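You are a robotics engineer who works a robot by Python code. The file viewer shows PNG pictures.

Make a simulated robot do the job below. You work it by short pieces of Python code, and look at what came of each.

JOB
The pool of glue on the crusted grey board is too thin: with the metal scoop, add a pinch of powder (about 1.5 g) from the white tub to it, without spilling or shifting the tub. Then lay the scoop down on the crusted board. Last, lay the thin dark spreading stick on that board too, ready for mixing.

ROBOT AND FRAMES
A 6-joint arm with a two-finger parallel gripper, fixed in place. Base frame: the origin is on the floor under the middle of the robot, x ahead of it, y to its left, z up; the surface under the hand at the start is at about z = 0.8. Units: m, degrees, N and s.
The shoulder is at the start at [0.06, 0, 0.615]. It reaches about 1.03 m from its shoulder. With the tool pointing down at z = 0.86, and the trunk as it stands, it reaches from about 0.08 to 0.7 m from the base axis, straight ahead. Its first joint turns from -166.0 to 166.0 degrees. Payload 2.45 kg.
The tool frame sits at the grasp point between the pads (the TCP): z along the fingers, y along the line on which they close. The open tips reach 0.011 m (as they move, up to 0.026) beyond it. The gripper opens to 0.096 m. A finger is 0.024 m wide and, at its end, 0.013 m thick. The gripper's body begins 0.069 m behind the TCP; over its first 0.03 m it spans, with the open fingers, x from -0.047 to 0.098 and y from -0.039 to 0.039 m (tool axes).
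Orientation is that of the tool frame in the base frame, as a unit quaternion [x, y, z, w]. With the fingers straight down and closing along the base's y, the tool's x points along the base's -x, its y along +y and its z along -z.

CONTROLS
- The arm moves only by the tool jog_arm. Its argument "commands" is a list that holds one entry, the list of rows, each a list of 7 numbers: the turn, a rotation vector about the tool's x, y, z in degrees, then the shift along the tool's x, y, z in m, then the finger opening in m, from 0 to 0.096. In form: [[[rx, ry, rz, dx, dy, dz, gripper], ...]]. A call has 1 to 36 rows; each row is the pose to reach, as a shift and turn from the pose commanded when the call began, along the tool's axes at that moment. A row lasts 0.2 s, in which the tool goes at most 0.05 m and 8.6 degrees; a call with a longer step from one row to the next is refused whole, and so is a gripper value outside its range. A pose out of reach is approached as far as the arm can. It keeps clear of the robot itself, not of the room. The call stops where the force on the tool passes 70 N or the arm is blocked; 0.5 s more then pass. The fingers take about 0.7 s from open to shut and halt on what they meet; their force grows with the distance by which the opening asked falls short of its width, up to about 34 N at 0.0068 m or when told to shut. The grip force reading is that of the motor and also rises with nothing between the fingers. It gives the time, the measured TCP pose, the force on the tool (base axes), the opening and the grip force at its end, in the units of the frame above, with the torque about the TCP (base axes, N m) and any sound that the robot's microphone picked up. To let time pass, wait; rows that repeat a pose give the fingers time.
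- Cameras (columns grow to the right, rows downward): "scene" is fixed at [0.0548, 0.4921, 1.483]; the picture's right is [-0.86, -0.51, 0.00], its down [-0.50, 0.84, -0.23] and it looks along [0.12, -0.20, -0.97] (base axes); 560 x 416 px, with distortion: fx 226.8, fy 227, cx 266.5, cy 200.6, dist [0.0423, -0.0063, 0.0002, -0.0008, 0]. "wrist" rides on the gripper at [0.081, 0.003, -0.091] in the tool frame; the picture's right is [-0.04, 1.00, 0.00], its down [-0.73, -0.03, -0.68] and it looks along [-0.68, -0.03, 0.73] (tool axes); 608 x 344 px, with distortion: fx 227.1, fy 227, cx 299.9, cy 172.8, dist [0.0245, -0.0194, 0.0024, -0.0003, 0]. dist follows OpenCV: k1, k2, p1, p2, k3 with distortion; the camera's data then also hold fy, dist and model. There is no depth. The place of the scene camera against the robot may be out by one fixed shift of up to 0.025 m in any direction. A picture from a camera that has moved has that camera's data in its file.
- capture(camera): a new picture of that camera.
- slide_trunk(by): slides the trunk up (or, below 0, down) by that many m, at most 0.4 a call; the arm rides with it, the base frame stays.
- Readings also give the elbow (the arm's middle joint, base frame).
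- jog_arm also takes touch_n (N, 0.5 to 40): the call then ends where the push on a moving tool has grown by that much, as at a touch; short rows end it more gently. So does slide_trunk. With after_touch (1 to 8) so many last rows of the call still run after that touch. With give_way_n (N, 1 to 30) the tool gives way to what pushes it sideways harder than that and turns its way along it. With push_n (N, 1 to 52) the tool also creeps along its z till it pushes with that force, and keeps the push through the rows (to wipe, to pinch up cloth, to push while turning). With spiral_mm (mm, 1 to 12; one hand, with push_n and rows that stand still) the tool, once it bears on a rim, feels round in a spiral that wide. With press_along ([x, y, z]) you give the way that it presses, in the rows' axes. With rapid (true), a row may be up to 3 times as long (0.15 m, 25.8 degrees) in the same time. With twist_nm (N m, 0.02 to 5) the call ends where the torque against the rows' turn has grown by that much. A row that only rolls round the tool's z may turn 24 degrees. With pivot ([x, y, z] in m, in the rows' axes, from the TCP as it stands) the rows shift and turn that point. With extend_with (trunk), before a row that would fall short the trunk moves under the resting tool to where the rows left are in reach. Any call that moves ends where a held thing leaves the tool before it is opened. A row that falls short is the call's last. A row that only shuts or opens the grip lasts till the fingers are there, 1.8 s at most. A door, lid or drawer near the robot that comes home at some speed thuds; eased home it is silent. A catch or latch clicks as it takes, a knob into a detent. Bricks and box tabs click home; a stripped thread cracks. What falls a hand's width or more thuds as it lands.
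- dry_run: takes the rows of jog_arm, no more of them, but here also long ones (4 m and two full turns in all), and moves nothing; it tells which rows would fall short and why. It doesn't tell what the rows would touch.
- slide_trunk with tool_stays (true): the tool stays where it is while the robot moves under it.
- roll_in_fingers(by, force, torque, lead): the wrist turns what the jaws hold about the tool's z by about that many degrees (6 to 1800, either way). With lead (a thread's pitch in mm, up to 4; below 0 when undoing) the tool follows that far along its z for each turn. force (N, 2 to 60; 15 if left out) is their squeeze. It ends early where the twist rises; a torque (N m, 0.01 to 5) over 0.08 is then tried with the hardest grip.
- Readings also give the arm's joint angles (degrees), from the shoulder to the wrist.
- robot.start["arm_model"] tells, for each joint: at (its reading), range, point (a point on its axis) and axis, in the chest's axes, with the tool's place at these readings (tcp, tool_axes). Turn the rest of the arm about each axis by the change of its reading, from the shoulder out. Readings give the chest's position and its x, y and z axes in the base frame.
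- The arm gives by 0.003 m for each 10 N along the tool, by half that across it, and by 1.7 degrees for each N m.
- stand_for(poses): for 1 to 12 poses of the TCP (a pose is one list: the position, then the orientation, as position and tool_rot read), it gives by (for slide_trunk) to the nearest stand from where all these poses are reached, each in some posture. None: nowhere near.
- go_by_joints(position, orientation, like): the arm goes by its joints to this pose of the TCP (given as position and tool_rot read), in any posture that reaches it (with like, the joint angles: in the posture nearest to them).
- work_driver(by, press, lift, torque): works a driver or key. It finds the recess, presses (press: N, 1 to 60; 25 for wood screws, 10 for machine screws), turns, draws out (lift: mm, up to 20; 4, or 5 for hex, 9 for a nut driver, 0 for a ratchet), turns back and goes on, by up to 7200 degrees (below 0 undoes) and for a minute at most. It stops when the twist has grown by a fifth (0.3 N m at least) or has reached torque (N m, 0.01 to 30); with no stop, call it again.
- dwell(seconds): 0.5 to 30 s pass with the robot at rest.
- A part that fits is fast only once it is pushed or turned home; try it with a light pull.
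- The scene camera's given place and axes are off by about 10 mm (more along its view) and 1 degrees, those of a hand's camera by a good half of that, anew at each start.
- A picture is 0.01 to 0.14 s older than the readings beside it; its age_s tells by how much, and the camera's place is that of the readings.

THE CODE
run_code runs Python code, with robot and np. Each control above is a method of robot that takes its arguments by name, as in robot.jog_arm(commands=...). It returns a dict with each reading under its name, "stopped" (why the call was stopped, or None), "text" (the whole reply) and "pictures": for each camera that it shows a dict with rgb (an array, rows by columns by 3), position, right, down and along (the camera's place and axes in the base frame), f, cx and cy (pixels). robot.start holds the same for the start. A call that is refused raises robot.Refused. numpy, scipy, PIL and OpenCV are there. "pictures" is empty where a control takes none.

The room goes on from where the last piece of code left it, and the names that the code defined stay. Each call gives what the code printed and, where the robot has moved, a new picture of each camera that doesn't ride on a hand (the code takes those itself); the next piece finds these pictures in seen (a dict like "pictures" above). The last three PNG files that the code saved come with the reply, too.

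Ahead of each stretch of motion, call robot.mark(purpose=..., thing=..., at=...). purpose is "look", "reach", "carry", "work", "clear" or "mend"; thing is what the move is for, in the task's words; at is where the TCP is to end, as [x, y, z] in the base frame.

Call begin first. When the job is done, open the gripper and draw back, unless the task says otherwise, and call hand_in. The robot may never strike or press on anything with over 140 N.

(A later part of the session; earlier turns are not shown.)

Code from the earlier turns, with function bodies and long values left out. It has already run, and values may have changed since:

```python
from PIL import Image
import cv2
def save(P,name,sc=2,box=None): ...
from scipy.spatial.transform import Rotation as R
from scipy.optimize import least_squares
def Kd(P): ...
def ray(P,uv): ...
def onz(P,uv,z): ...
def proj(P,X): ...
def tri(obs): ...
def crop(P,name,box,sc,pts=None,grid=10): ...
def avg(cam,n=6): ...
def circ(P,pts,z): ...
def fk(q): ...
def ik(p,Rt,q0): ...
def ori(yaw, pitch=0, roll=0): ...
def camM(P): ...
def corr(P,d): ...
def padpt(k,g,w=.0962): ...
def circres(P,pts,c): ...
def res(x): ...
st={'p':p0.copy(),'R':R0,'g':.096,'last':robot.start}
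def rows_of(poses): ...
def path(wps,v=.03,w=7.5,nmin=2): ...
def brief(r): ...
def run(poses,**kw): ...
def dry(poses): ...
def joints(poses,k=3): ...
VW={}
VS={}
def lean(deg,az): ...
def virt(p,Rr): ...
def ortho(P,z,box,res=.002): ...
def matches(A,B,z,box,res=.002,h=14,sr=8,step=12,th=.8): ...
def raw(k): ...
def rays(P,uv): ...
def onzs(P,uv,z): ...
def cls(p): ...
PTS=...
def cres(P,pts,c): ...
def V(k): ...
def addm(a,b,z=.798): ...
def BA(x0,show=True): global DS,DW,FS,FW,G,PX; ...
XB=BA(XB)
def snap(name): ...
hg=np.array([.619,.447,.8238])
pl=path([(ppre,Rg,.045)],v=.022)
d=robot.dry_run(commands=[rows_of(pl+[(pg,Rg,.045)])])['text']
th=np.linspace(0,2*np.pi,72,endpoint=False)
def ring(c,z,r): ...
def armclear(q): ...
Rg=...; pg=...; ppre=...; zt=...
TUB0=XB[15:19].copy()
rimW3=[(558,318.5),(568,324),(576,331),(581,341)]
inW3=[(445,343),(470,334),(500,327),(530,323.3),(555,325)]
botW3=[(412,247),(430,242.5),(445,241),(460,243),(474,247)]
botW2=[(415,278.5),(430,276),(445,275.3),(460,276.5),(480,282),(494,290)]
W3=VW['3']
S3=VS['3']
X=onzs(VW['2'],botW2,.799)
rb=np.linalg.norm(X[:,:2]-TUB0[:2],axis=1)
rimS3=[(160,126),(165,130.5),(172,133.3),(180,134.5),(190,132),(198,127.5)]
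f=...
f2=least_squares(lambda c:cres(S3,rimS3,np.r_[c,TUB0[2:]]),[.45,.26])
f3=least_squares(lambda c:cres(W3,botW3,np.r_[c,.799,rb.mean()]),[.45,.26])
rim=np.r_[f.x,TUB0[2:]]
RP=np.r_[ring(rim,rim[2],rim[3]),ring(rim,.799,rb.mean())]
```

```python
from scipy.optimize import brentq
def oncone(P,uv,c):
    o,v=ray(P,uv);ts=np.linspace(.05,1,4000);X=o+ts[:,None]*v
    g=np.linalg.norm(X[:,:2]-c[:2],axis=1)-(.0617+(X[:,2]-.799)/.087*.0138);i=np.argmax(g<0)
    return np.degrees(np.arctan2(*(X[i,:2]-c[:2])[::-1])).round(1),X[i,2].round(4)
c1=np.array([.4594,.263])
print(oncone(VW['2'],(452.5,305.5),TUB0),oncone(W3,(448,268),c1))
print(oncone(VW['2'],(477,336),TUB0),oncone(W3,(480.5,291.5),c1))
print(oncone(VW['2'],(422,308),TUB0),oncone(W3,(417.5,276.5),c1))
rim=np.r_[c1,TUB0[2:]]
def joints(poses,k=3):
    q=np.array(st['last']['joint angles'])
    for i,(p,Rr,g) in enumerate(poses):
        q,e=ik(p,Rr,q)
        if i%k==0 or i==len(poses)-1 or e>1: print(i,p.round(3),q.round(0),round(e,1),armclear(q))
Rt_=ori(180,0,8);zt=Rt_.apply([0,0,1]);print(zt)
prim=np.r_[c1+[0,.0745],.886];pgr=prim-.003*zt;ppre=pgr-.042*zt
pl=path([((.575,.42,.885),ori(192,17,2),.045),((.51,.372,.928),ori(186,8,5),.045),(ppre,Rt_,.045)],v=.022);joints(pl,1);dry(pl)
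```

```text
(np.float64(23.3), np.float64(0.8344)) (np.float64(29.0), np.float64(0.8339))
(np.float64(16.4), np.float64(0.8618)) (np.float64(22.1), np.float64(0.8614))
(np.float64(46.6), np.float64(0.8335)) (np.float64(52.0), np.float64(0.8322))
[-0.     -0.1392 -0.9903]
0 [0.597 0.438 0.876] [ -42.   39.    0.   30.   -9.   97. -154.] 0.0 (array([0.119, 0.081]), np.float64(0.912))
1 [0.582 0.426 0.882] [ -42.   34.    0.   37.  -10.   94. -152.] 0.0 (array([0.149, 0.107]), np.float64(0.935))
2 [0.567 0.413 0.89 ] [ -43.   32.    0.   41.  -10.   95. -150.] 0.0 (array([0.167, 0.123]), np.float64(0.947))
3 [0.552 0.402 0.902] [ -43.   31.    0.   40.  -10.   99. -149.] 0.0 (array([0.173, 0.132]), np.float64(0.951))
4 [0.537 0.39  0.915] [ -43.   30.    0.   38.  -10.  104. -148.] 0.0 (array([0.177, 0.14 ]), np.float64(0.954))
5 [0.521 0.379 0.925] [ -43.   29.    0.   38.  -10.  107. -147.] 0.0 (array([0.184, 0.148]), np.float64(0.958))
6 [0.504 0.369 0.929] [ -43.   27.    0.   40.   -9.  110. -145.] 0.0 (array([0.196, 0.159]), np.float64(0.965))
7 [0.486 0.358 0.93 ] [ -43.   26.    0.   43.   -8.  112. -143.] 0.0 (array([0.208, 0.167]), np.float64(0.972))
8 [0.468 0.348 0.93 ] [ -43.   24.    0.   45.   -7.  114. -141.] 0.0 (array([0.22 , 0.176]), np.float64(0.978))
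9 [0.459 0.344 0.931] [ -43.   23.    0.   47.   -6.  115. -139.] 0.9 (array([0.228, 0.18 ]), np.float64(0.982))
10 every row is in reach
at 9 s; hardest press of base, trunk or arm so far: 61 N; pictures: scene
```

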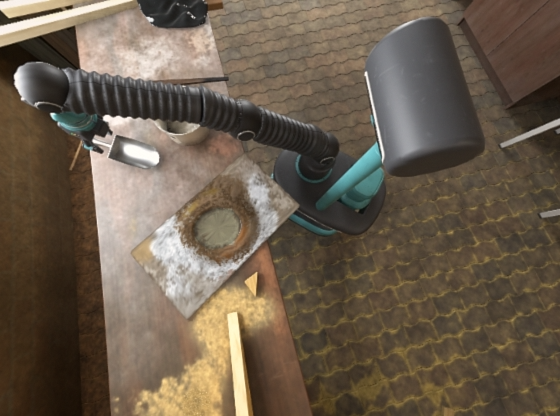

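```python
Rt_=ori(180,4,8);zt=Rt_.apply([0,0,1]);pgr=prim-.003*zt;ppre=pgr-.042*zt
pl=path([((.575,.42,.889),ori(192,18,2),.045),((.51,.372,.928),ori(186,10,5),.045),(ppre,Rt_,.045)],v=.022);joints(pl,2)
robot.mark(purpose='mend',thing='white tub',at=pgr.tolist())
r=run(pl);W,S=snap('4')
RP=np.r_[ring(rim,rim[2],rim[3]),ring(rim,.811,.0635)]
crop(W,'a.png',(0,0,608,344),3,grid=50,pts=proj(W,RP))
crop(W,'b.png',(270,0,570,290),5,grid=10)
```

```text
0 [0.597 0.438 0.877] [ -42.   39.    0.   30.   -9.   96. -154.] 0.0 (array([0.119, 0.081]), np.float64(0.912))
2 [0.567 0.414 0.894] [ -43.   31.    0.   41.  -11.   94. -150.] 0.0 (array([0.171, 0.127]), np.float64(0.95))
4 [0.536 0.39  0.917] [ -43.   29.    0.   40.  -11.  102. -148.] 0.0 (array([0.186, 0.147]), np.float64(0.959))
6 [0.503 0.368 0.929] [ -43.   25.    0.   44.  -10.  107. -145.] 0.0 (array([0.211, 0.169]), np.float64(0.973))
8 [0.466 0.348 0.93 ] [ -44.   21.    0.   50.   -9.  110. -140.] 0.0 (array([0.24 , 0.188]), np.float64(0.987))
9 [0.456 0.344 0.93 ] [ -44.   20.    0.   51.   -9.  111. -138.] 0.0 (array([0.247, 0.193]), np.float64(0.99))
time_s: 11.3
position: [0.4554, 0.3436, 0.9328]
tool_rot: [0.997, -0.004, 0.036, 0.069]
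force: [0.0, 0.8, -0.8]
moment: [-0.02, 0.03, 0.03]
width: 0.0468
gripper_force: 0.1
joint angles: [-44.6, 20.3, 0.0, 51.2, -9.0, 111.0, -138.0]
elbow: [0.1884, 0.1302, 0.9908]
joints allow a turn about the tool's z of: [310.0, -30.0]
trunk travel left (down, up): [-0.15, 0.0]
chest position: [0.0003, 0.0007, 0.614]
chest axes: [[1.0, 0.0, -0.0001], [0.0, 1.0, -0.0003], [0.0001, 0.0003, 1.0]]
hardest press of base, trunk or arm so far: 61 N
err [-0.0009 -0.0002  0.0023] [ 0.09 -0.15 -0.17]
at 11 s; hardest press of base, trunk or arm so far: 61 N; pictures: scene, a.png, b.png
```

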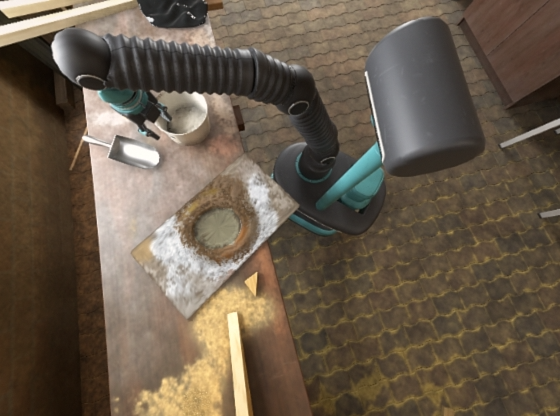

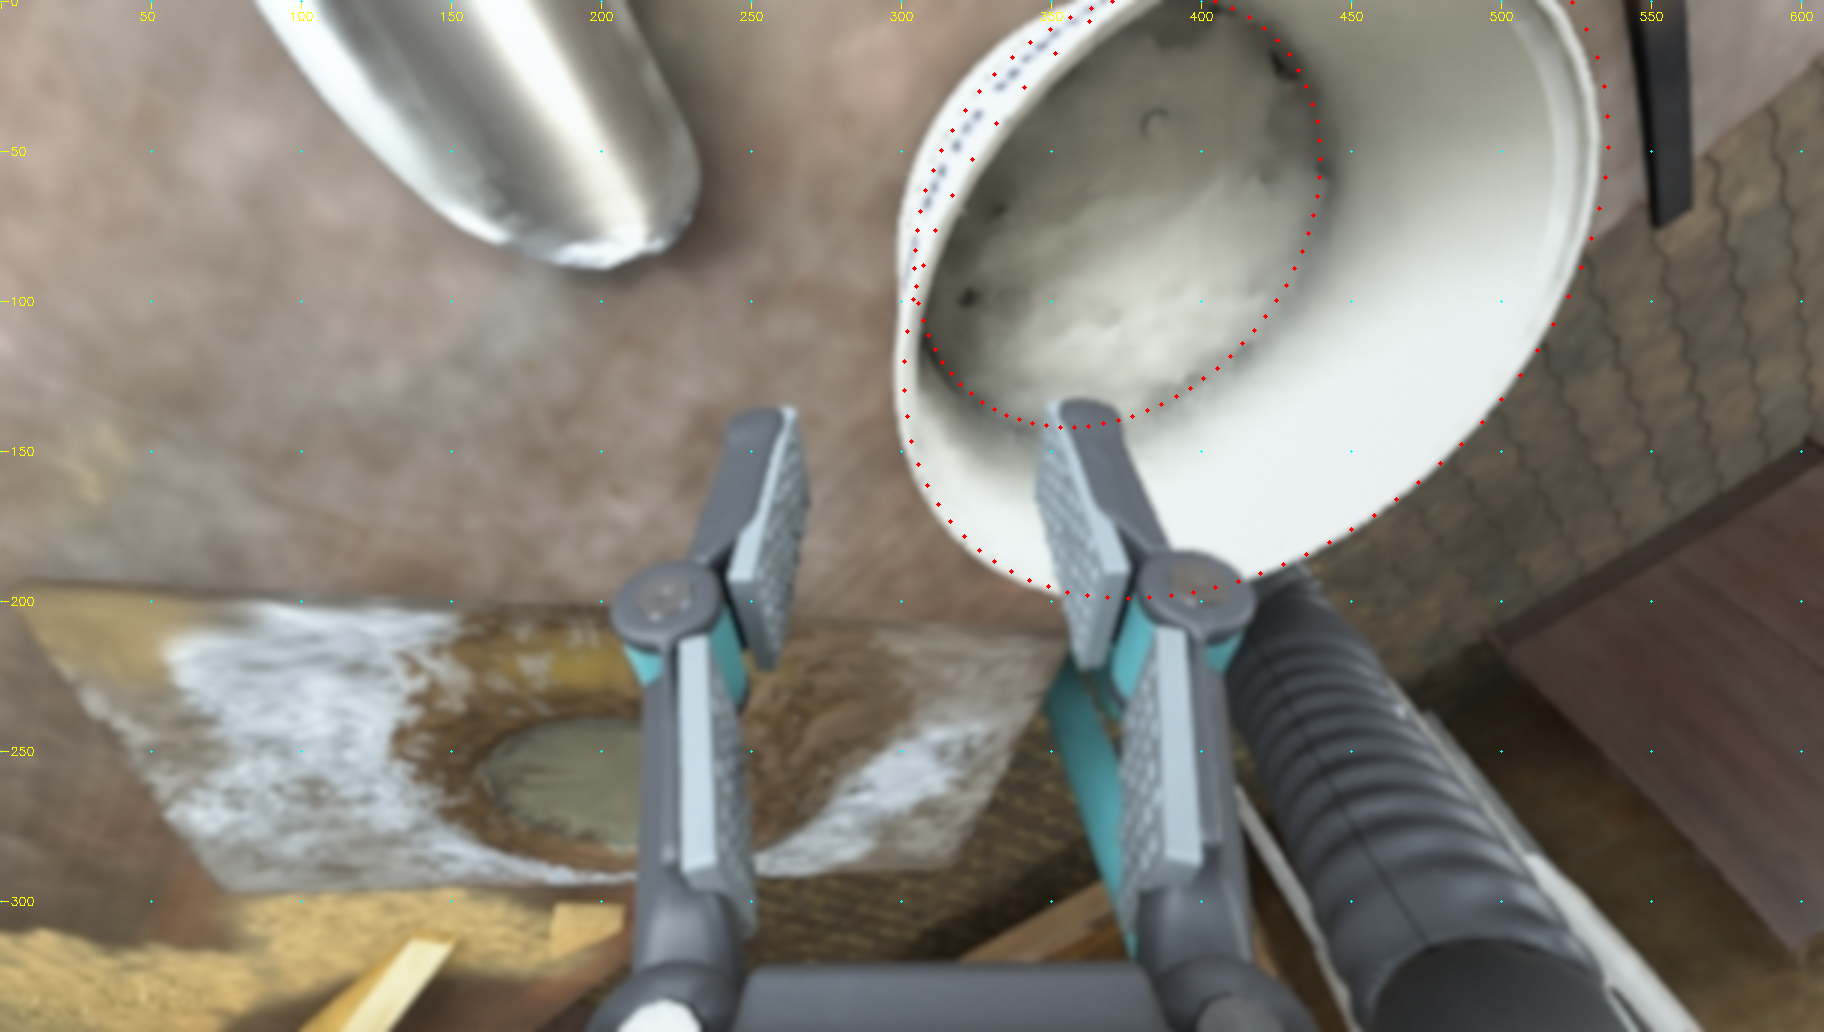

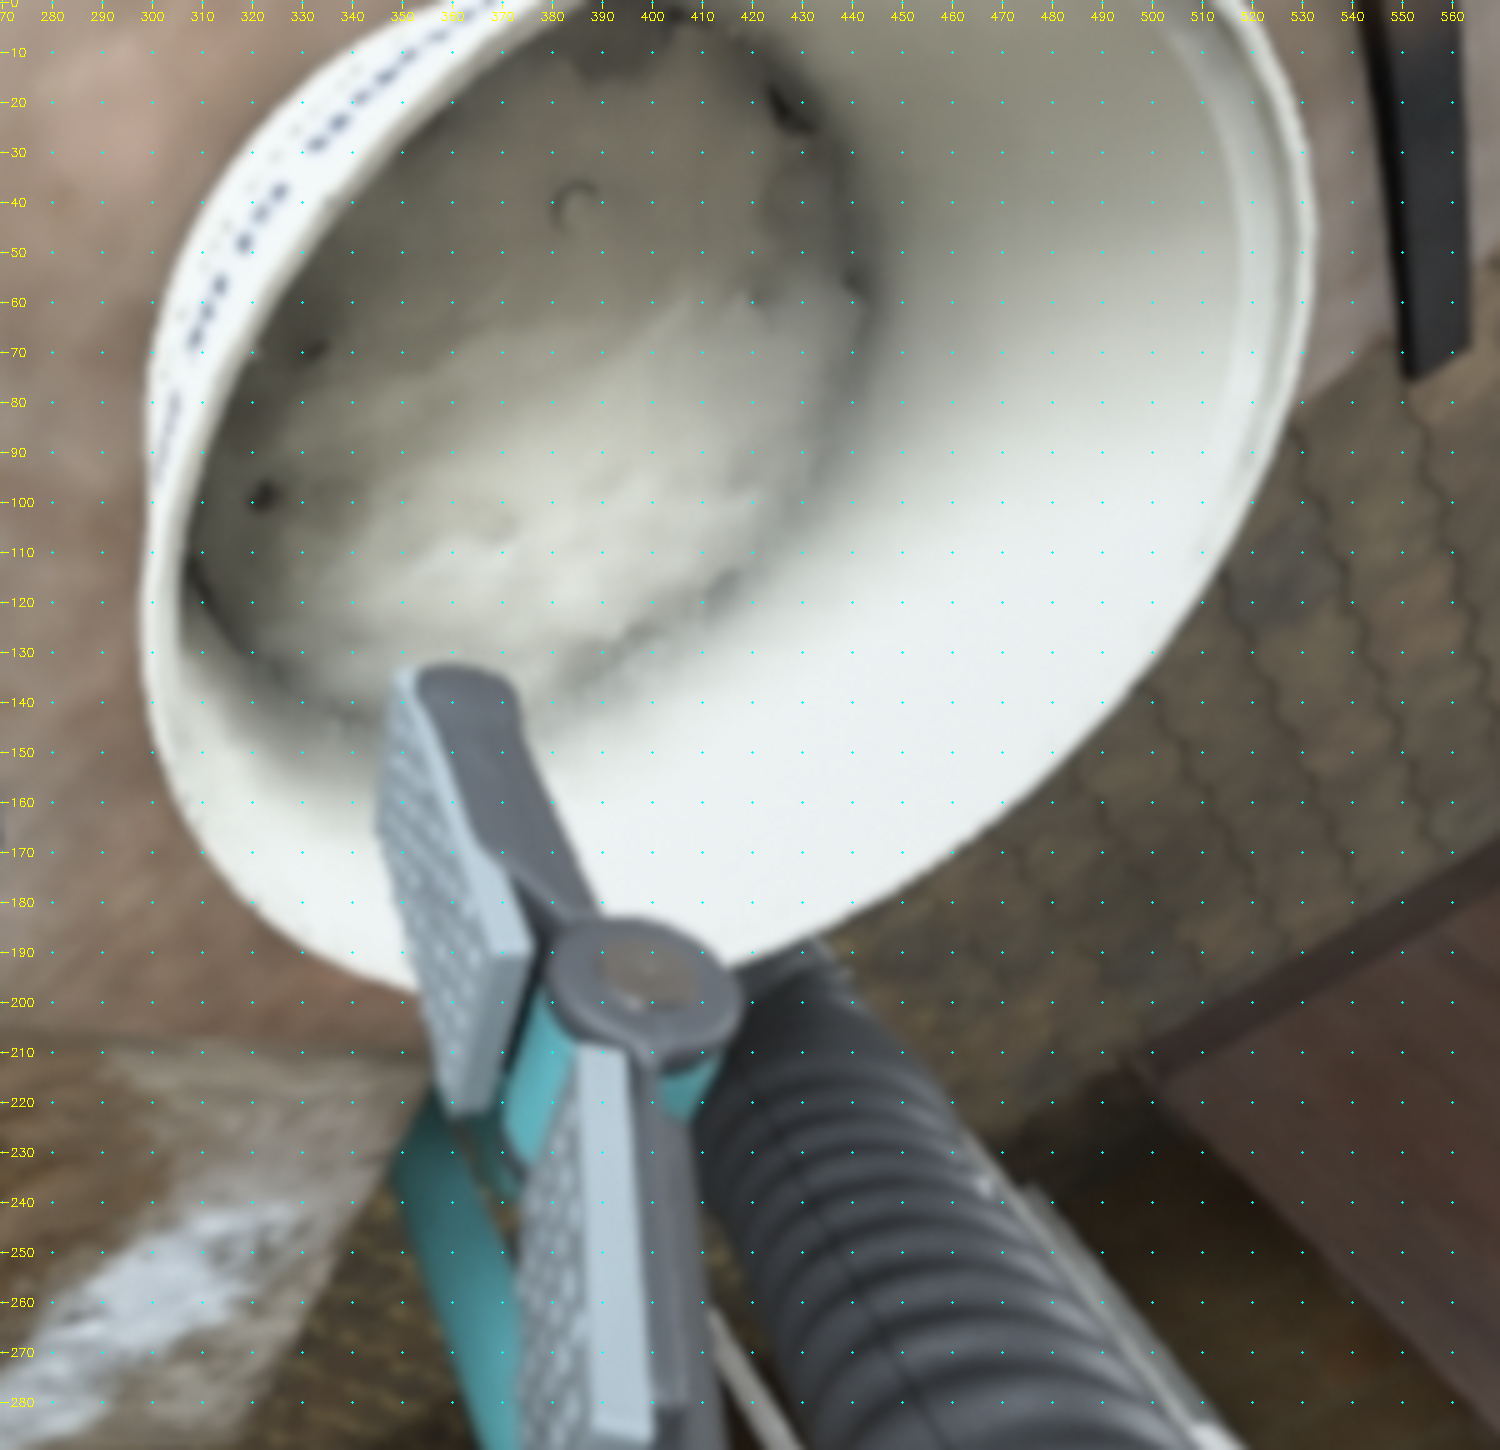

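```python
W4=VW['4']
for a in ('S0','W1','W2'): 
    addm(a,'W4')
addm('S2','W3');addm('W2','W3')
PTS['b2']={'S0':(244.5,152.5),'W4':(357,212)};PTS['b3']={'S0':(299.5,205),'W4':(316,289)};PTS['b4']['W4']=(75,298);PTS['b1']['W4']=(2,195.5)
PTS['stickD']={'S3':(228,80.3),'W4':(552.5,76.5),'W3':(574.5,311),'W2':(589,313)}
PTS['stickC'].update({'W4':(564,69.5),'W2':(600,310)})
XB=BA(XB,False);TUB0=XB[15:19].copy()
rimW4=[(297.3,120),(299,143),(306,162),(320,181),(340,194),(352,198),(420,191.5),(450,177.5),(480,153),(500,130.5),(520,100),(530,70),(533,45),(529,20),(519,1)]
for z in (.882,.886,.89): print(z,circ(W4,rimW4,z))
c1=least_squares(lambda c:cres(W4,rimW4,np.r_[c,TUB0[2:]]),[.45,.26]).x;print(c1)
def movecam(P,cf,ct,ang):
    Rz=R.from_euler('z',ang,degrees=True);Q=dict(P);Q['position']=Rz.apply(P['position']-np.r_[cf[:2],0])+np.r_[ct[:2],0]
    for k in ('right','down','along'):Q[k]=Rz.apply(P[k])
    return Q
feat={'spot':((377,76),(322.3,98.7)),'spot2':((370,100),(332.5,69.3)),'lump':((339,63),(369,105.5)),'edge':((299.5,114.5),(426,21)),'l2':((298,94),(421,59)),'e2':((283.5,86.5),(440,56)),'l3':((330,111),(385,39))}
for ang in (-4,-5.6,-7):
    Q=movecam(W4,c1,TUB0,ang);print(ang,[(n,*tri([(VW['0'],a),(Q,b)])) for n,(a,b) in feat.items()])
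```

```text
S0 W4 68
W1 W4 50
W2 W4 37
S2 W3 30
W2 W3 52
rms 0.48605875016851213 
dw [-0.0057 -0.0058  0.0062 -0.0051  0.0086 -0.0082] [0.0002 0.0007 0.0008 0.0013 0.0017 0.0017] 
ds [-0.0049  0.0066  0.0298  0.0103  0.0209 -0.0013] [0.0016 0.0013 0.0033 0.0015 0.0018 0.002 ] 
g [ 0.0115  0.0096 -0.0334] ext,f [ 0.007   0.0141  0.0026 -0.0019] 
rim [0.4068 0.2002 0.8874 0.0772] [0.001  0.0006 0.0018 0.0006] pow [0.8121 0.0643] [0.0057 0.0024] 
z [0.7992 0.8044] [0.0011 0.0011]
['W0', 'W1', 'W2', 'W3', 'W4'] 
 [[ 0.0002 -0.0002  0.0001 -0.0009  0.0015 -0.001 ]
 [ 0.0021  0.0001 -0.0006 -0.0012  0.0009 -0.0009]
 [ 0.0008  0.0001 -0.0008  0.     -0.0002  0.0001]
 [-0.0002 -0.0007 -0.0001  0.0012 -0.0006 -0.0006]
 [-0.0007 -0.0006 -0.0008 -0.      0.0004 -0.0008]]
{'stickA': array([0.7255, 0.2505, 0.8078]), 'stickB': array([0.7101, 0.2653, 0.8064]), 'stickC': array([0.4567, 0.0455, 0.8035]), 'bc1': array([0.5981, 0.347 , 0.8246]), 'bc2': array([0.5906, 0.4154, 0.8376]), 'b4': array([0.1454, 0.7211, 0.8045]), 'b1': array([0.3735, 0.6607, 0.8039]), 'bc2n': array([0.5866, 0.4766, 0.8257]), 'b2': array([0.2657, 0.2506, 0.8019]), 'b3': array([0.0393, 0.3125, 0.8047]), 'stickD': array([0.4497, 0.0546, 0.8033])}
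0.882 (array([0.4565, 0.2618, 0.0807]), np.float64(0.00049))
0.886 (array([0.4587, 0.2646, 0.0784]), np.float64(0.00048))
0.89 (array([0.4609, 0.2674, 0.076 ]), np.float64(0.00047))
[0.4594 0.2656]
-4 [('spot', array([0.4022, 0.2462, 0.8155]), [0.0001, 0.0001]), ('spot2', array([0.4281, 0.2395, 0.824 ]), [0.0016, 0.0016]), ('lump', array([0.3872, 0.2006, 0.8152]), [0.0006, 0.0006]), ('edge', array([0.4515, 0.1553, 0.8101]), [0.0001, 0.0001]), ('l2', array([0.4225, 0.1542, 0.8122]), [0.0, 0.0]), ('e2', array([0.4184, 0.134 , 0.8044]), [0.0034, 0.0034]), ('l3', array([0.4439, 0.1938, 0.8184]), [0.0008, 0.0008])]
-5.6 [('spot', array([0.4028, 0.2463, 0.8143]), [0.0002, 0.0002]), ('spot2', array([0.4287, 0.2392, 0.8235]), [0.0021, 0.0021]), ('lump', array([0.3872, 0.2008, 0.8148]), [0.0003, 0.0003]), ('edge', array([0.4505, 0.1553, 0.812 ]), [0.0001, 0.0001]), ('l2', array([0.4218, 0.1544, 0.8135]), [0.0002, 0.0002]), ('e2', array([0.4174, 0.1344, 0.8061]), [0.0029, 0.0029]), ('l3', array([0.4437, 0.1934, 0.8192]), [0.0012, 0.0012])]
-7 [('spot', array([0.4033, 0.2464, 0.8132]), [0.0004, 0.0004]), ('spot2', array([0.4292, 0.2389, 0.823 ]), [0.0026, 0.0026]), ('lump', array([0.3872, 0.201 , 0.8145]), [0.0001, 0.0001]), ('edge', array([0.4497, 0.1553, 0.8136]), [0.0, 0.0]), ('l2', array([0.4211, 0.1546, 0.8147]), [0.0004, 0.0004]), ('e2', array([0.4164, 0.1348, 0.8076]), [0.0025, 0.0025]), ('l3', array([0.4435, 0.1931, 0.82  ]), [0.0015, 0.0015])]
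at 11 s; hardest press of base, trunk or arm so far: 61 N; pictures: none, as the robot has not moved
```

```python
def rebase():
    st['p']=np.array(st['last']['position']);st['R']=R.from_quat(st['last']['tool_rot'])
rebase()
rim=np.r_[c1,TUB0[2:]]
prim=np.r_[c1+[0,.0748],TUB0[2]];pgr=prim-.004*zt
robot.mark(purpose='mend',thing='white tub',at=pgr.tolist())
pl=path([(pgr,Rt_,.03)],v=.016)+[(pgr,Rt_,.015),(pgr,Rt_,0),(pgr,Rt_,0)]
r=run(pl);W,S=snap('5')
RP=np.r_[ring(rim,rim[2],rim[3]),ring(rim,.811,.0635)]
crop(W,'a.png',(0,0,608,344),2,grid=50,pts=proj(W,RP))
```

```text
time_s: 13.6
position: [0.457, 0.3428, 0.8897]
tool_rot: [0.997, -0.004, 0.032, 0.074]
force: [0.2, -0.5, 0.9]
mean force: [-0.36, -0.21, 0.47]
moment: [-0.18, -0.08, -0.11]
width: 0.0048
gripper_force: 32.4
joint angles: [-44.3, 18.0, 0.0, 61.4, -8.9, 103.8, -137.1]
elbow: [0.1802, 0.1159, 1.0001]
joints allow a turn about the tool's z of: [310.0, -30.0]
trunk travel left (down, up): [-0.15, 0.0]
chest position: [0.0002, 0.0007, 0.614]
chest axes: [[1.0, 0.0, 0.0], [0.0, 1.0, -0.0002], [0.0, 0.0002, 1.0]]
hardest press of base, trunk or arm so far: 61 N
err [-0.0021  0.0018 -0.0017] [-0.48  0.31 -0.22]
at 14 s; hardest press of base, trunk or arm so far: 61 N; pictures: scene, a.png
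```

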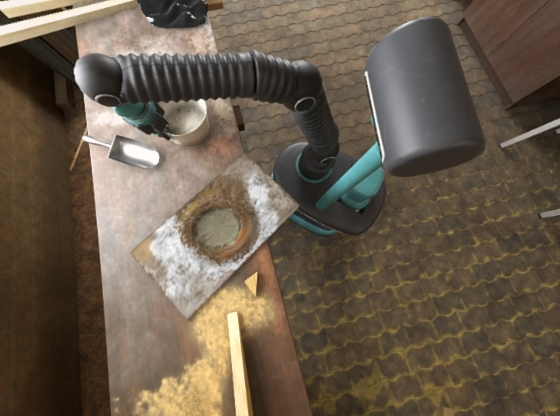

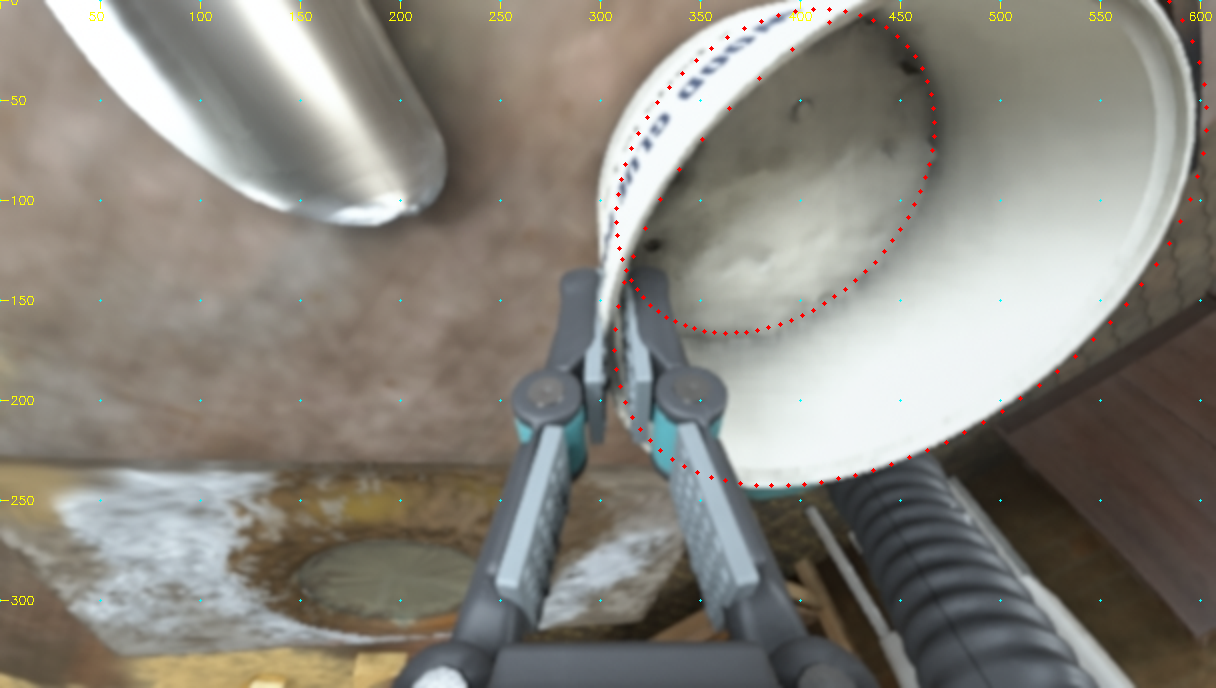

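```python
def rimfit(P,c,sel=None,show=False):
    # edge search along radial profiles for the outer rim edge
    g=cv2.GaussianBlur(P['rgb'].astype(np.float32).mean(2),(0,0),.6);pts=[]
    for a in np.radians(np.arange(0,360,6)):
        rs=np.linspace(TUB0[3]-.005,TUB0[3]+.006,56)
        uv=proj(P,np.c_[c[0]+rs*np.cos(a),c[1]+rs*np.sin(a),np.full(56,TUB0[2])]).astype(np.float32)
        if uv.min()<1 or uv[:,0].max()>g.shape[1]-2 or uv[:,1].max()>g.shape[0]-2: continue
        pr=cv2.remap(g,uv[None,:,0],uv[None,:,1],cv2.INTER_CUBIC)[0];d=pr[:-6]-pr[6:];i=d.argmax()
        if pr[:i+3].max()>185 and pr[:i+3].max()-pr[i+3:].min()>50: pts.append(uv[i+3])
    f=least_squares(lambda c:cres(P,pts,np.r_[c,TUB0[2:]]),c[:2],loss='cauchy');return f.x,len(pts),np.median(np.abs(f.fun))
c2,n,e=rimfit(VW['5'],c1);print(c2,n,e,rimfit(VW['0'],TUB0),rimfit(VS['0'],TUB0),rimfit(VS['5'],c1))
Rz=R.from_euler('z',-5.6,degrees=True);pm=np.array(st['last']['position'])
pe=Rz.apply(pm-np.r_[c2,0])+np.r_[TUB0[:2],0]+(st['p']-pm);Re=Rz*st['R']
robot.mark(purpose='mend',thing='white tub',at=pe.tolist())
mid=lambda t:(st['p']*(1-t)+pe*t+[0,0,.002],R.from_euler('z',-5.6*t,degrees=True)*st['R'],0)
pl=path([mid(.15),mid(.85),(pe,Re,0)],v=.013)
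r=run(pl);W,S=snap('6');print(rimfit(W,TUB0),rimfit(S,TUB0))
RP=np.r_[ring(TUB0,rim[2],rim[3]),ring(TUB0,.799,.0617)]
crop(W,'a.png',(0,0,608,344),2,grid=50,pts=proj(W,RP));crop(S,'b.png',(160,70,260,160),7,pts=proj(S,RP))
```

```text
[0.4586 0.2692] 29 0.2815291989125846 (array([0.407 , 0.2004]), 36, np.float64(0.264220824461891)) (array([0.4064, 0.2008]), 30, np.float64(0.1865740375390682)) (array([0.463 , 0.2682]), 10, np.float64(0.0995879168651152))
time_s: 15.6
position: [0.4131, 0.2724, 0.8897]
tool_rot: [0.996, -0.05, 0.028, 0.074]
force: [0.0, 0.8, 1.3]
moment: [-0.16, -0.03, 0.01]
width: 0.0048
gripper_force: 33.0
joint angles: [-41.6, 5.8, 0.0, 77.5, -8.4, 100.2, -133.9]
elbow: [0.1221, 0.0544, 1.025]
joints allow a turn about the tool's z of: [300.0, -30.0]
trunk travel left (down, up): [-0.15, 0.0]
chest position: [0.0002, 0.0007, 0.614]
chest axes: [[1.0, 0.0, -0.0001], [0.0, 1.0, -0.0003], [0.0001, 0.0003, 1.0]]
hardest press of base, trunk or arm so far: 61 N
err [-0.0014  0.0006 -0.0017] [-0.29  0.41  0.09]
(array([0.406 , 0.1968]), 37, np.float64(0.6367093938731417)) (array([0.4122, 0.1991]), 8, np.float64(0.12433266029251133))
at 16 s; hardest press of base, trunk or arm so far: 61 N; pictures: scene, a.png, b.png
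```

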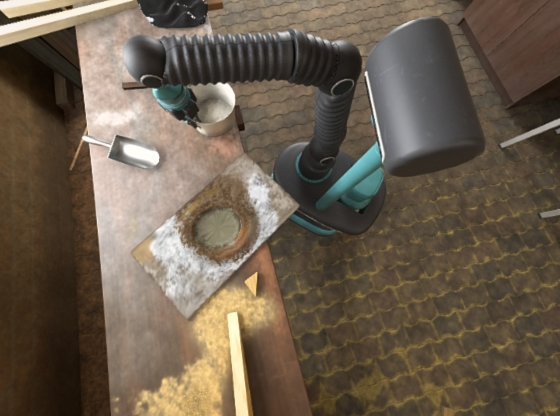

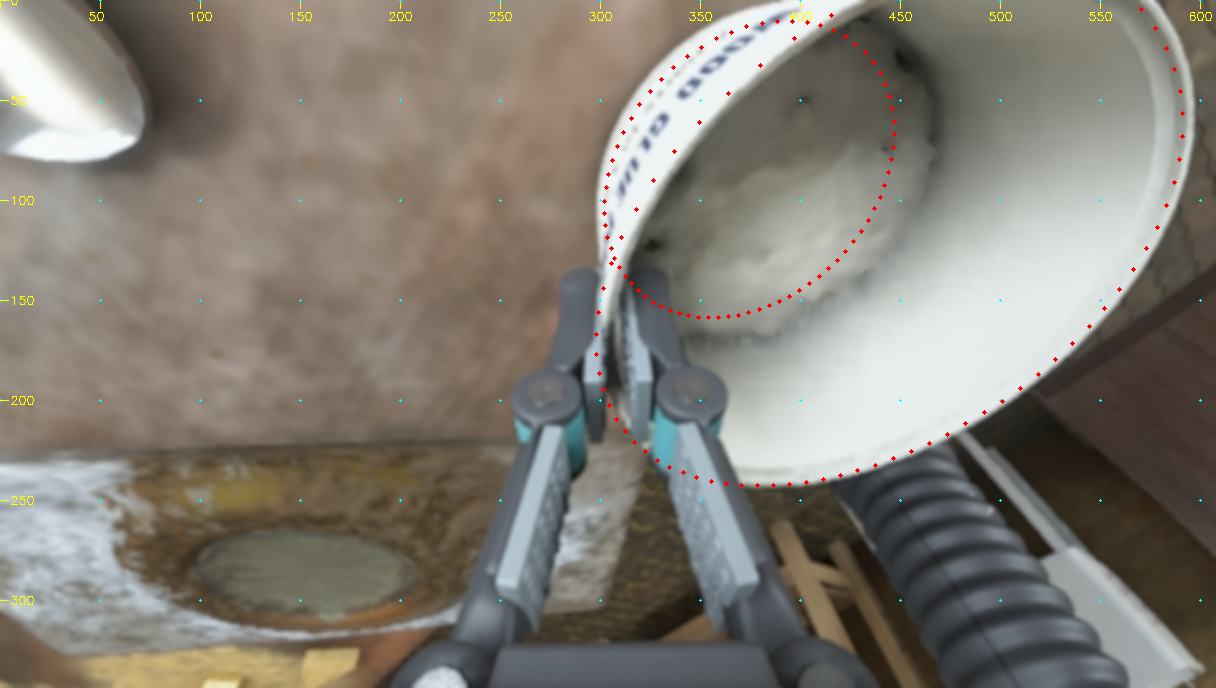

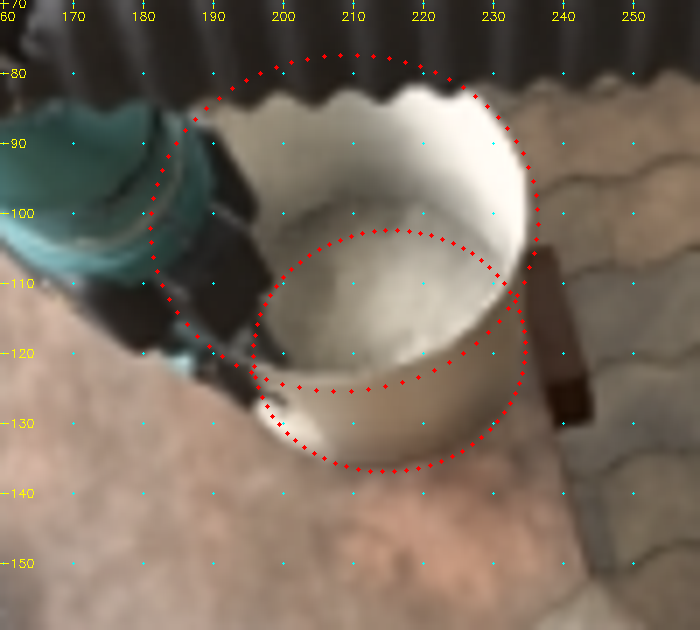

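```python
rim=TUB0.copy()
print('hend',tri([(VS['2'],(85.5,137.8)),(VW['2'],(188.5,21)),(VW['3'],(305.7,22))]))
for z in (.822,.825,.828): print(z,onzs(VW['3'],[(307.5,100),(307.8,118),(307.8,150)],z)[:,:2].ravel(),onzs(VW['2'],[(218,100),(229.5,130),(234,143)],z)[:,:2].ravel())
print('plate',onzs(VW['3'],[(270,154.5)],.8275),onzs(VW['3'],[(307,156)],.8315),onzs(VW['3'],[(343,158.5)],.8355))
hg=np.array([.620,.4465,.825])
Rg=ori(194.2,22,-10);zt=Rg.apply([0,0,1]);pg=hg-.0135*zt;ppre=pg-.05*zt
z0=st['R'].apply([0,0,1]);pc=st['p'].copy();Rc=st['R']
st['g']=.03
pl=[(pc,Rc,.018),(pc,Rc,.03),(pc-.003*z0,Rc,.03)]+path([(pc-.04*z0,Rc,.03),((.48,.335,.938),ori(182,14,2),.034),((.565,.405,.915),ori(192,22,-8),.038),(ppre,Rg,.038)],v=.027)
joints(pl+[(pg,Rg,.038)],2);dry(pl+[(pg,Rg,.038)])
```

```text
hend (array([0.6718, 0.4599, 0.8285]), [0.0008, 0.0011, 0.0004])
0.822 [0.6309 0.4495 0.6194 0.4466 0.5967 0.4413] [0.6263 0.4491 0.605  0.4424 0.5948 0.4395]
0.825 [0.6313 0.4497 0.62   0.4469 0.5978 0.4417] [0.6273 0.4475 0.6065 0.441  0.5964 0.4382]
0.828 [0.6317 0.4499 0.6207 0.4471 0.5989 0.442 ] [0.6283 0.446  0.6079 0.4396 0.598  0.4368]
plate [[0.5897 0.4674 0.8275]] [[0.5957 0.442  0.8315]] [[0.6006 0.4182 0.8355]]
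0 [0.415 0.272 0.891] [ -42.    6.    0.   77.   -8.  100. -134.] 0.0 (array([0.266, 0.192]), np.float64(1.024))
2 [0.414 0.272 0.894] [ -42.    6.    0.   77.   -8.  101. -134.] 0.0 (array([0.265, 0.193]), np.float64(1.024))
4 [0.412 0.276 0.929] [ -42.    7.    0.   69.   -9.  106. -134.] 0.0 (array([0.256, 0.207]), np.float64(1.021))
6 [0.438 0.302 0.936] [ -43.   10.    0.   66.  -10.  102. -137.] 0.0 (array([0.243, 0.204]), np.float64(1.017))
8 [0.485 0.339 0.938] [ -43.   15.    0.   59.  -10.   96. -142.] 0.0 (array([0.212, 0.184]), np.float64(1.006))
10 [0.524 0.372 0.931] [ -41.   19.    0.   55.   -7.   90. -147.] 0.0 (array([0.185, 0.162]), np.float64(0.994))
12 [0.561 0.402 0.917] [ -40.   23.    0.   52.   -3.   82. -153.] 0.0 (array([0.161, 0.139]), np.float64(0.983))
14 [0.593 0.425 0.891] [ -39.   28.    0.   49.   -0.   80. -157.] 0.0 (array([0.127, 0.109]), np.float64(0.965))
16 [0.616 0.443 0.837] [ -38.   30.    0.   53.    0.   73. -158.] 0.0 (array([0.109, 0.086]), np.float64(0.954))
17 every row is in reach
at 16 s; hardest press of base, trunk or arm so far: 61 N; pictures: scene
```

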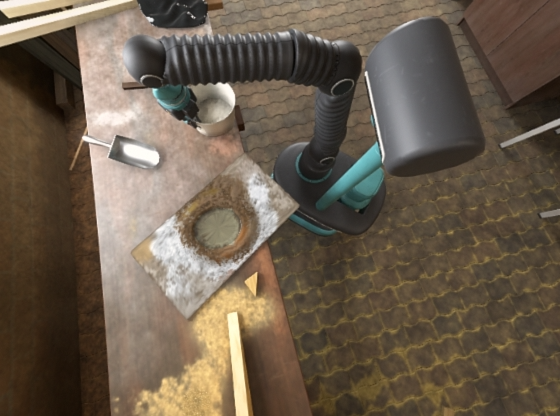

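```python
hg=np.array([.622,.447,.825]);pg=hg-.0135*zt;ppre=pg-.048*zt
pl=[(pc,Rc,.03)]+path([(pc-.042*z0,Rc,.03),((.48,.335,.94),ori(182,14,2),.034),((.565,.405,.915),ori(192,22,-8),.038),(ppre,Rg,.038)],v=.025)
robot.mark(purpose='reach',thing='metal scoop',at=pg.tolist())
r=run(pl);W,S=snap('7');print(rimfit(S,TUB0))
pts=proj(W,[[.6718,.4599,.8285],[.5975,.441,.8235],hg])
crop(W,'a.png',(0,0,608,344),3,grid=50,pts=np.r_[pts,proj(W,RP)]);crop(S,'b.png',(160,70,260,160),7,pts=proj(S,RP))
print('handle in tool',W['Rt'].inv().apply(hg-W['pt']))
```

```text
time_s: 19.7
position: [0.6021, 0.4318, 0.8779]
tool_rot: [0.969, 0.138, 0.176, -0.106]
force: [-0.6, 0.6, -1.2]
moment: [-0.01, 0.03, 0.02]
width: 0.0369
gripper_force: 0.0
joint angles: [-38.4, 29.0, 0.0, 48.4, 0.4, 78.8, -157.9]
elbow: [0.2466, 0.1487, 0.9591]
joints allow a turn about the tool's z of: [330.0, -10.0]
trunk travel left (down, up): [-0.15, 0.0]
chest position: [0.0003, 0.0007, 0.614]
chest axes: [[1.0, 0.0, -0.0001], [0.0, 1.0, -0.0003], [0.0001, 0.0003, 1.0]]
hardest press of base, trunk or arm so far: 61 N
err [-0.0005  0.0007 -0.0033] [-0.32  0.2   0.04]
(array([0.4065, 0.2037]), 4, np.float64(0.38904821099301823))
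handle in tool [0.0026 0.0001 0.0592]
at 20 s; hardest press of base, trunk or arm so far: 61 N; pictures: scene, a.png, b.png
```

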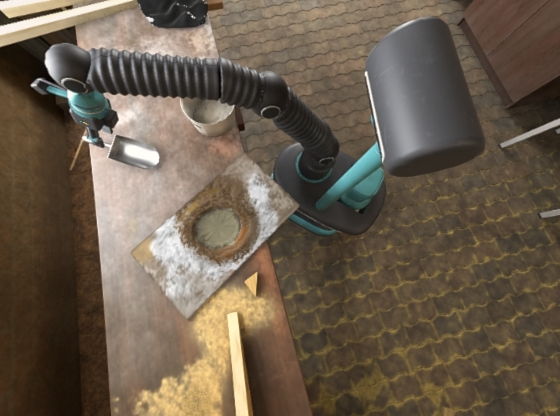

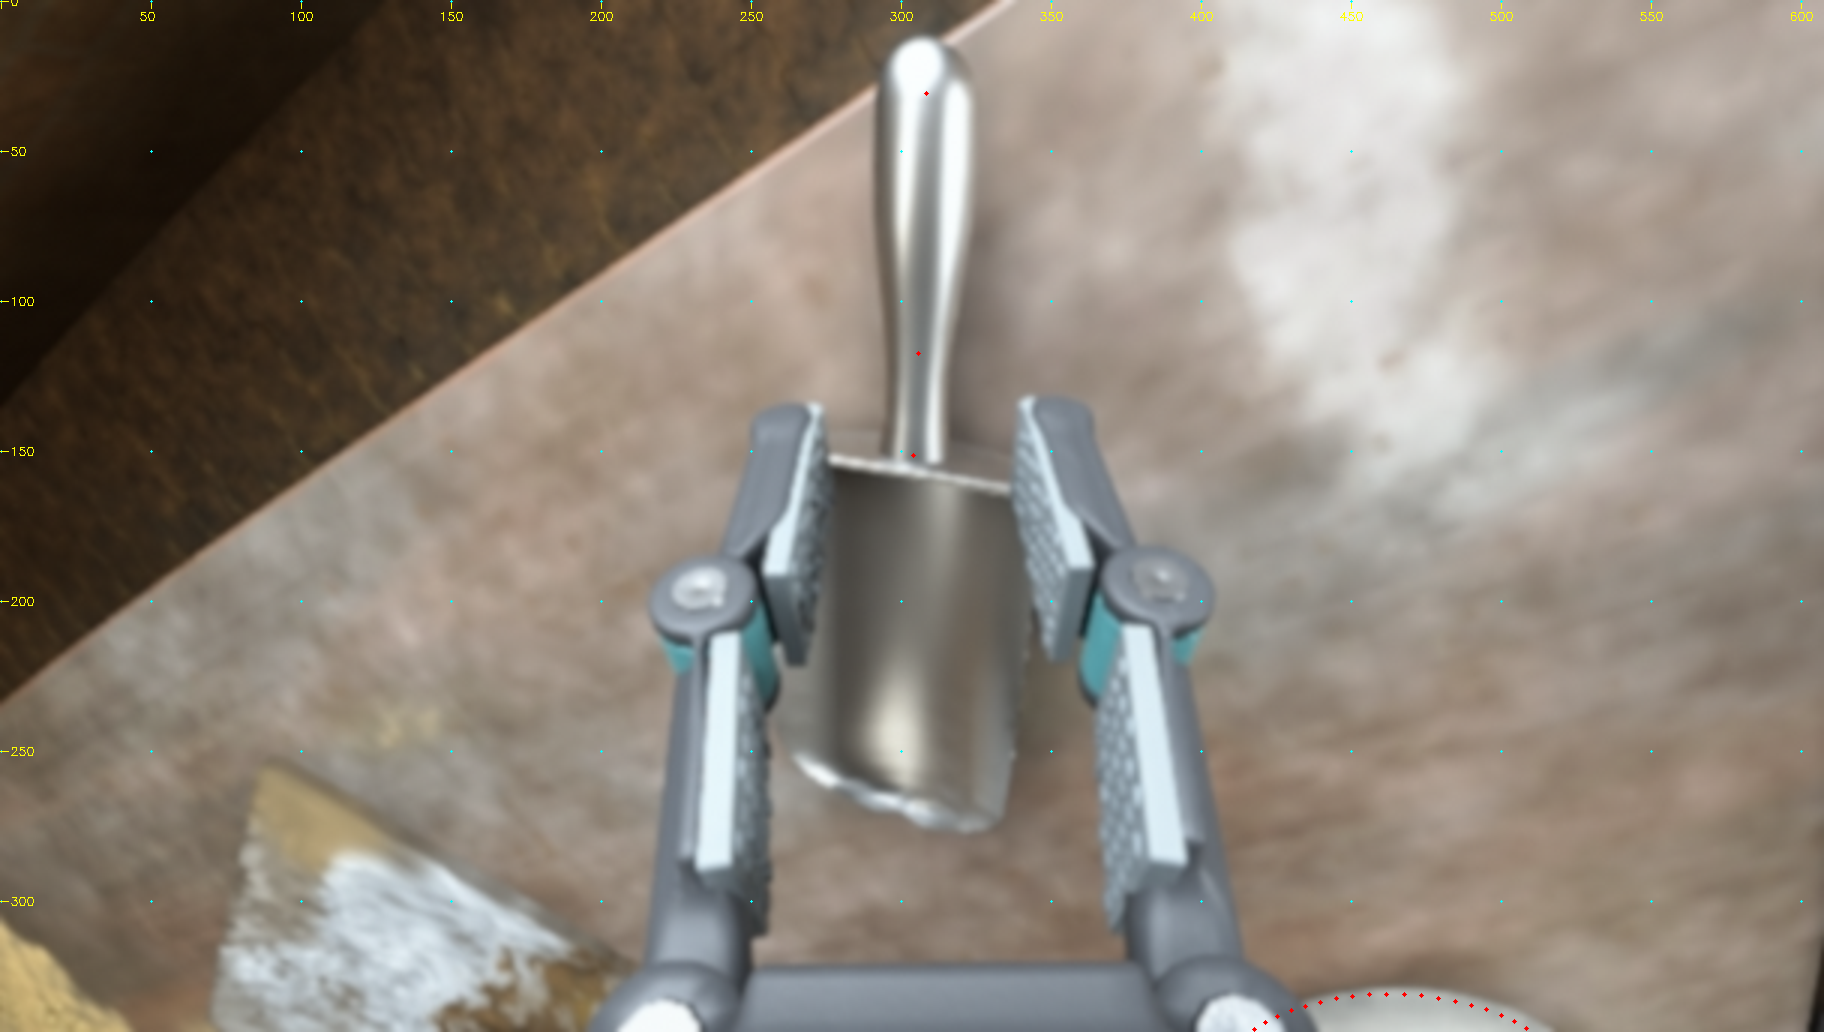

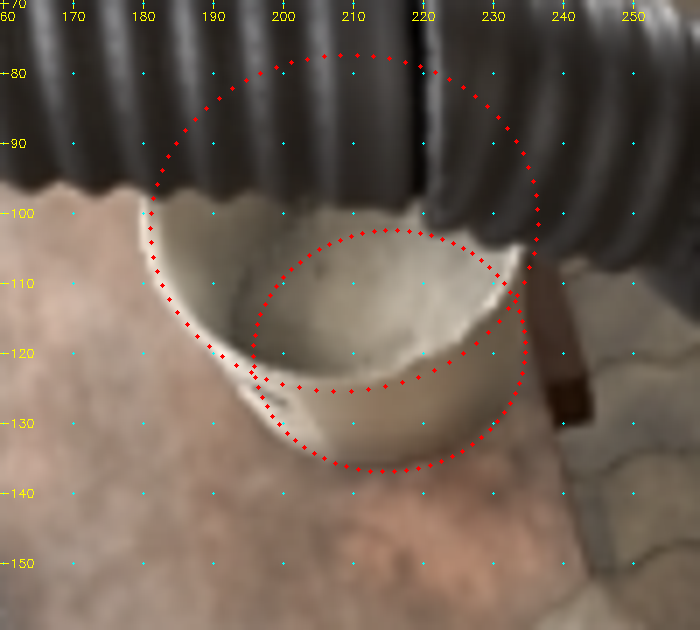

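```python
st['p']=st['p']+np.array([-.0005,.0007,-.0028])
robot.mark(purpose='reach',thing='metal scoop',at=pg.tolist())
pl=path([(pg,Rg,.032)],v=.015)+[(pg,Rg,0)]
r=run(pl);W,S=snap('8')
pts=proj(W,[[.6718,.4599,.8285],[.5975,.441,.8235],hg])
crop(W,'a.png',(0,0,608,344),3,grid=50,pts=np.r_[pts,proj(W,RP)]);crop(S,'b.png',(70,70,260,180),6,pts=proj(S,RP))
print('handle in tool',W['Rt'].inv().apply(hg-W['pt']))
```

```text
time_s: 21.8
position: [0.6164, 0.4431, 0.8373]
tool_rot: [0.969, 0.138, 0.173, -0.109]
force: [0.3, 0.7, 0.0]
moment: [0.02, 0.03, 0.01]
width: 0.0187
gripper_force: 33.9
joint angles: [-38.3, 30.6, 0.0, 52.2, 0.7, 73.4, -158.0]
elbow: [0.2505, 0.1533, 0.951]
joints allow a turn about the tool's z of: [330.0, -10.0]
trunk travel left (down, up): [-0.15, 0.0]
chest position: [0.0002, 0.0007, 0.614]
chest axes: [[1.0, 0.0001, -0.0001], [-0.0001, 1.0, -0.0003], [0.0001, 0.0003, 1.0]]
hardest press of base, trunk or arm so far: 61 N
err [-0.0013 -0.0004 -0.    ] [-0.03  0.58  0.13]
handle in tool [0.0012 0.0005 0.0135]
at 22 s; hardest press of base, trunk or arm so far: 61 N; pictures: scene, a.png, b.png
```

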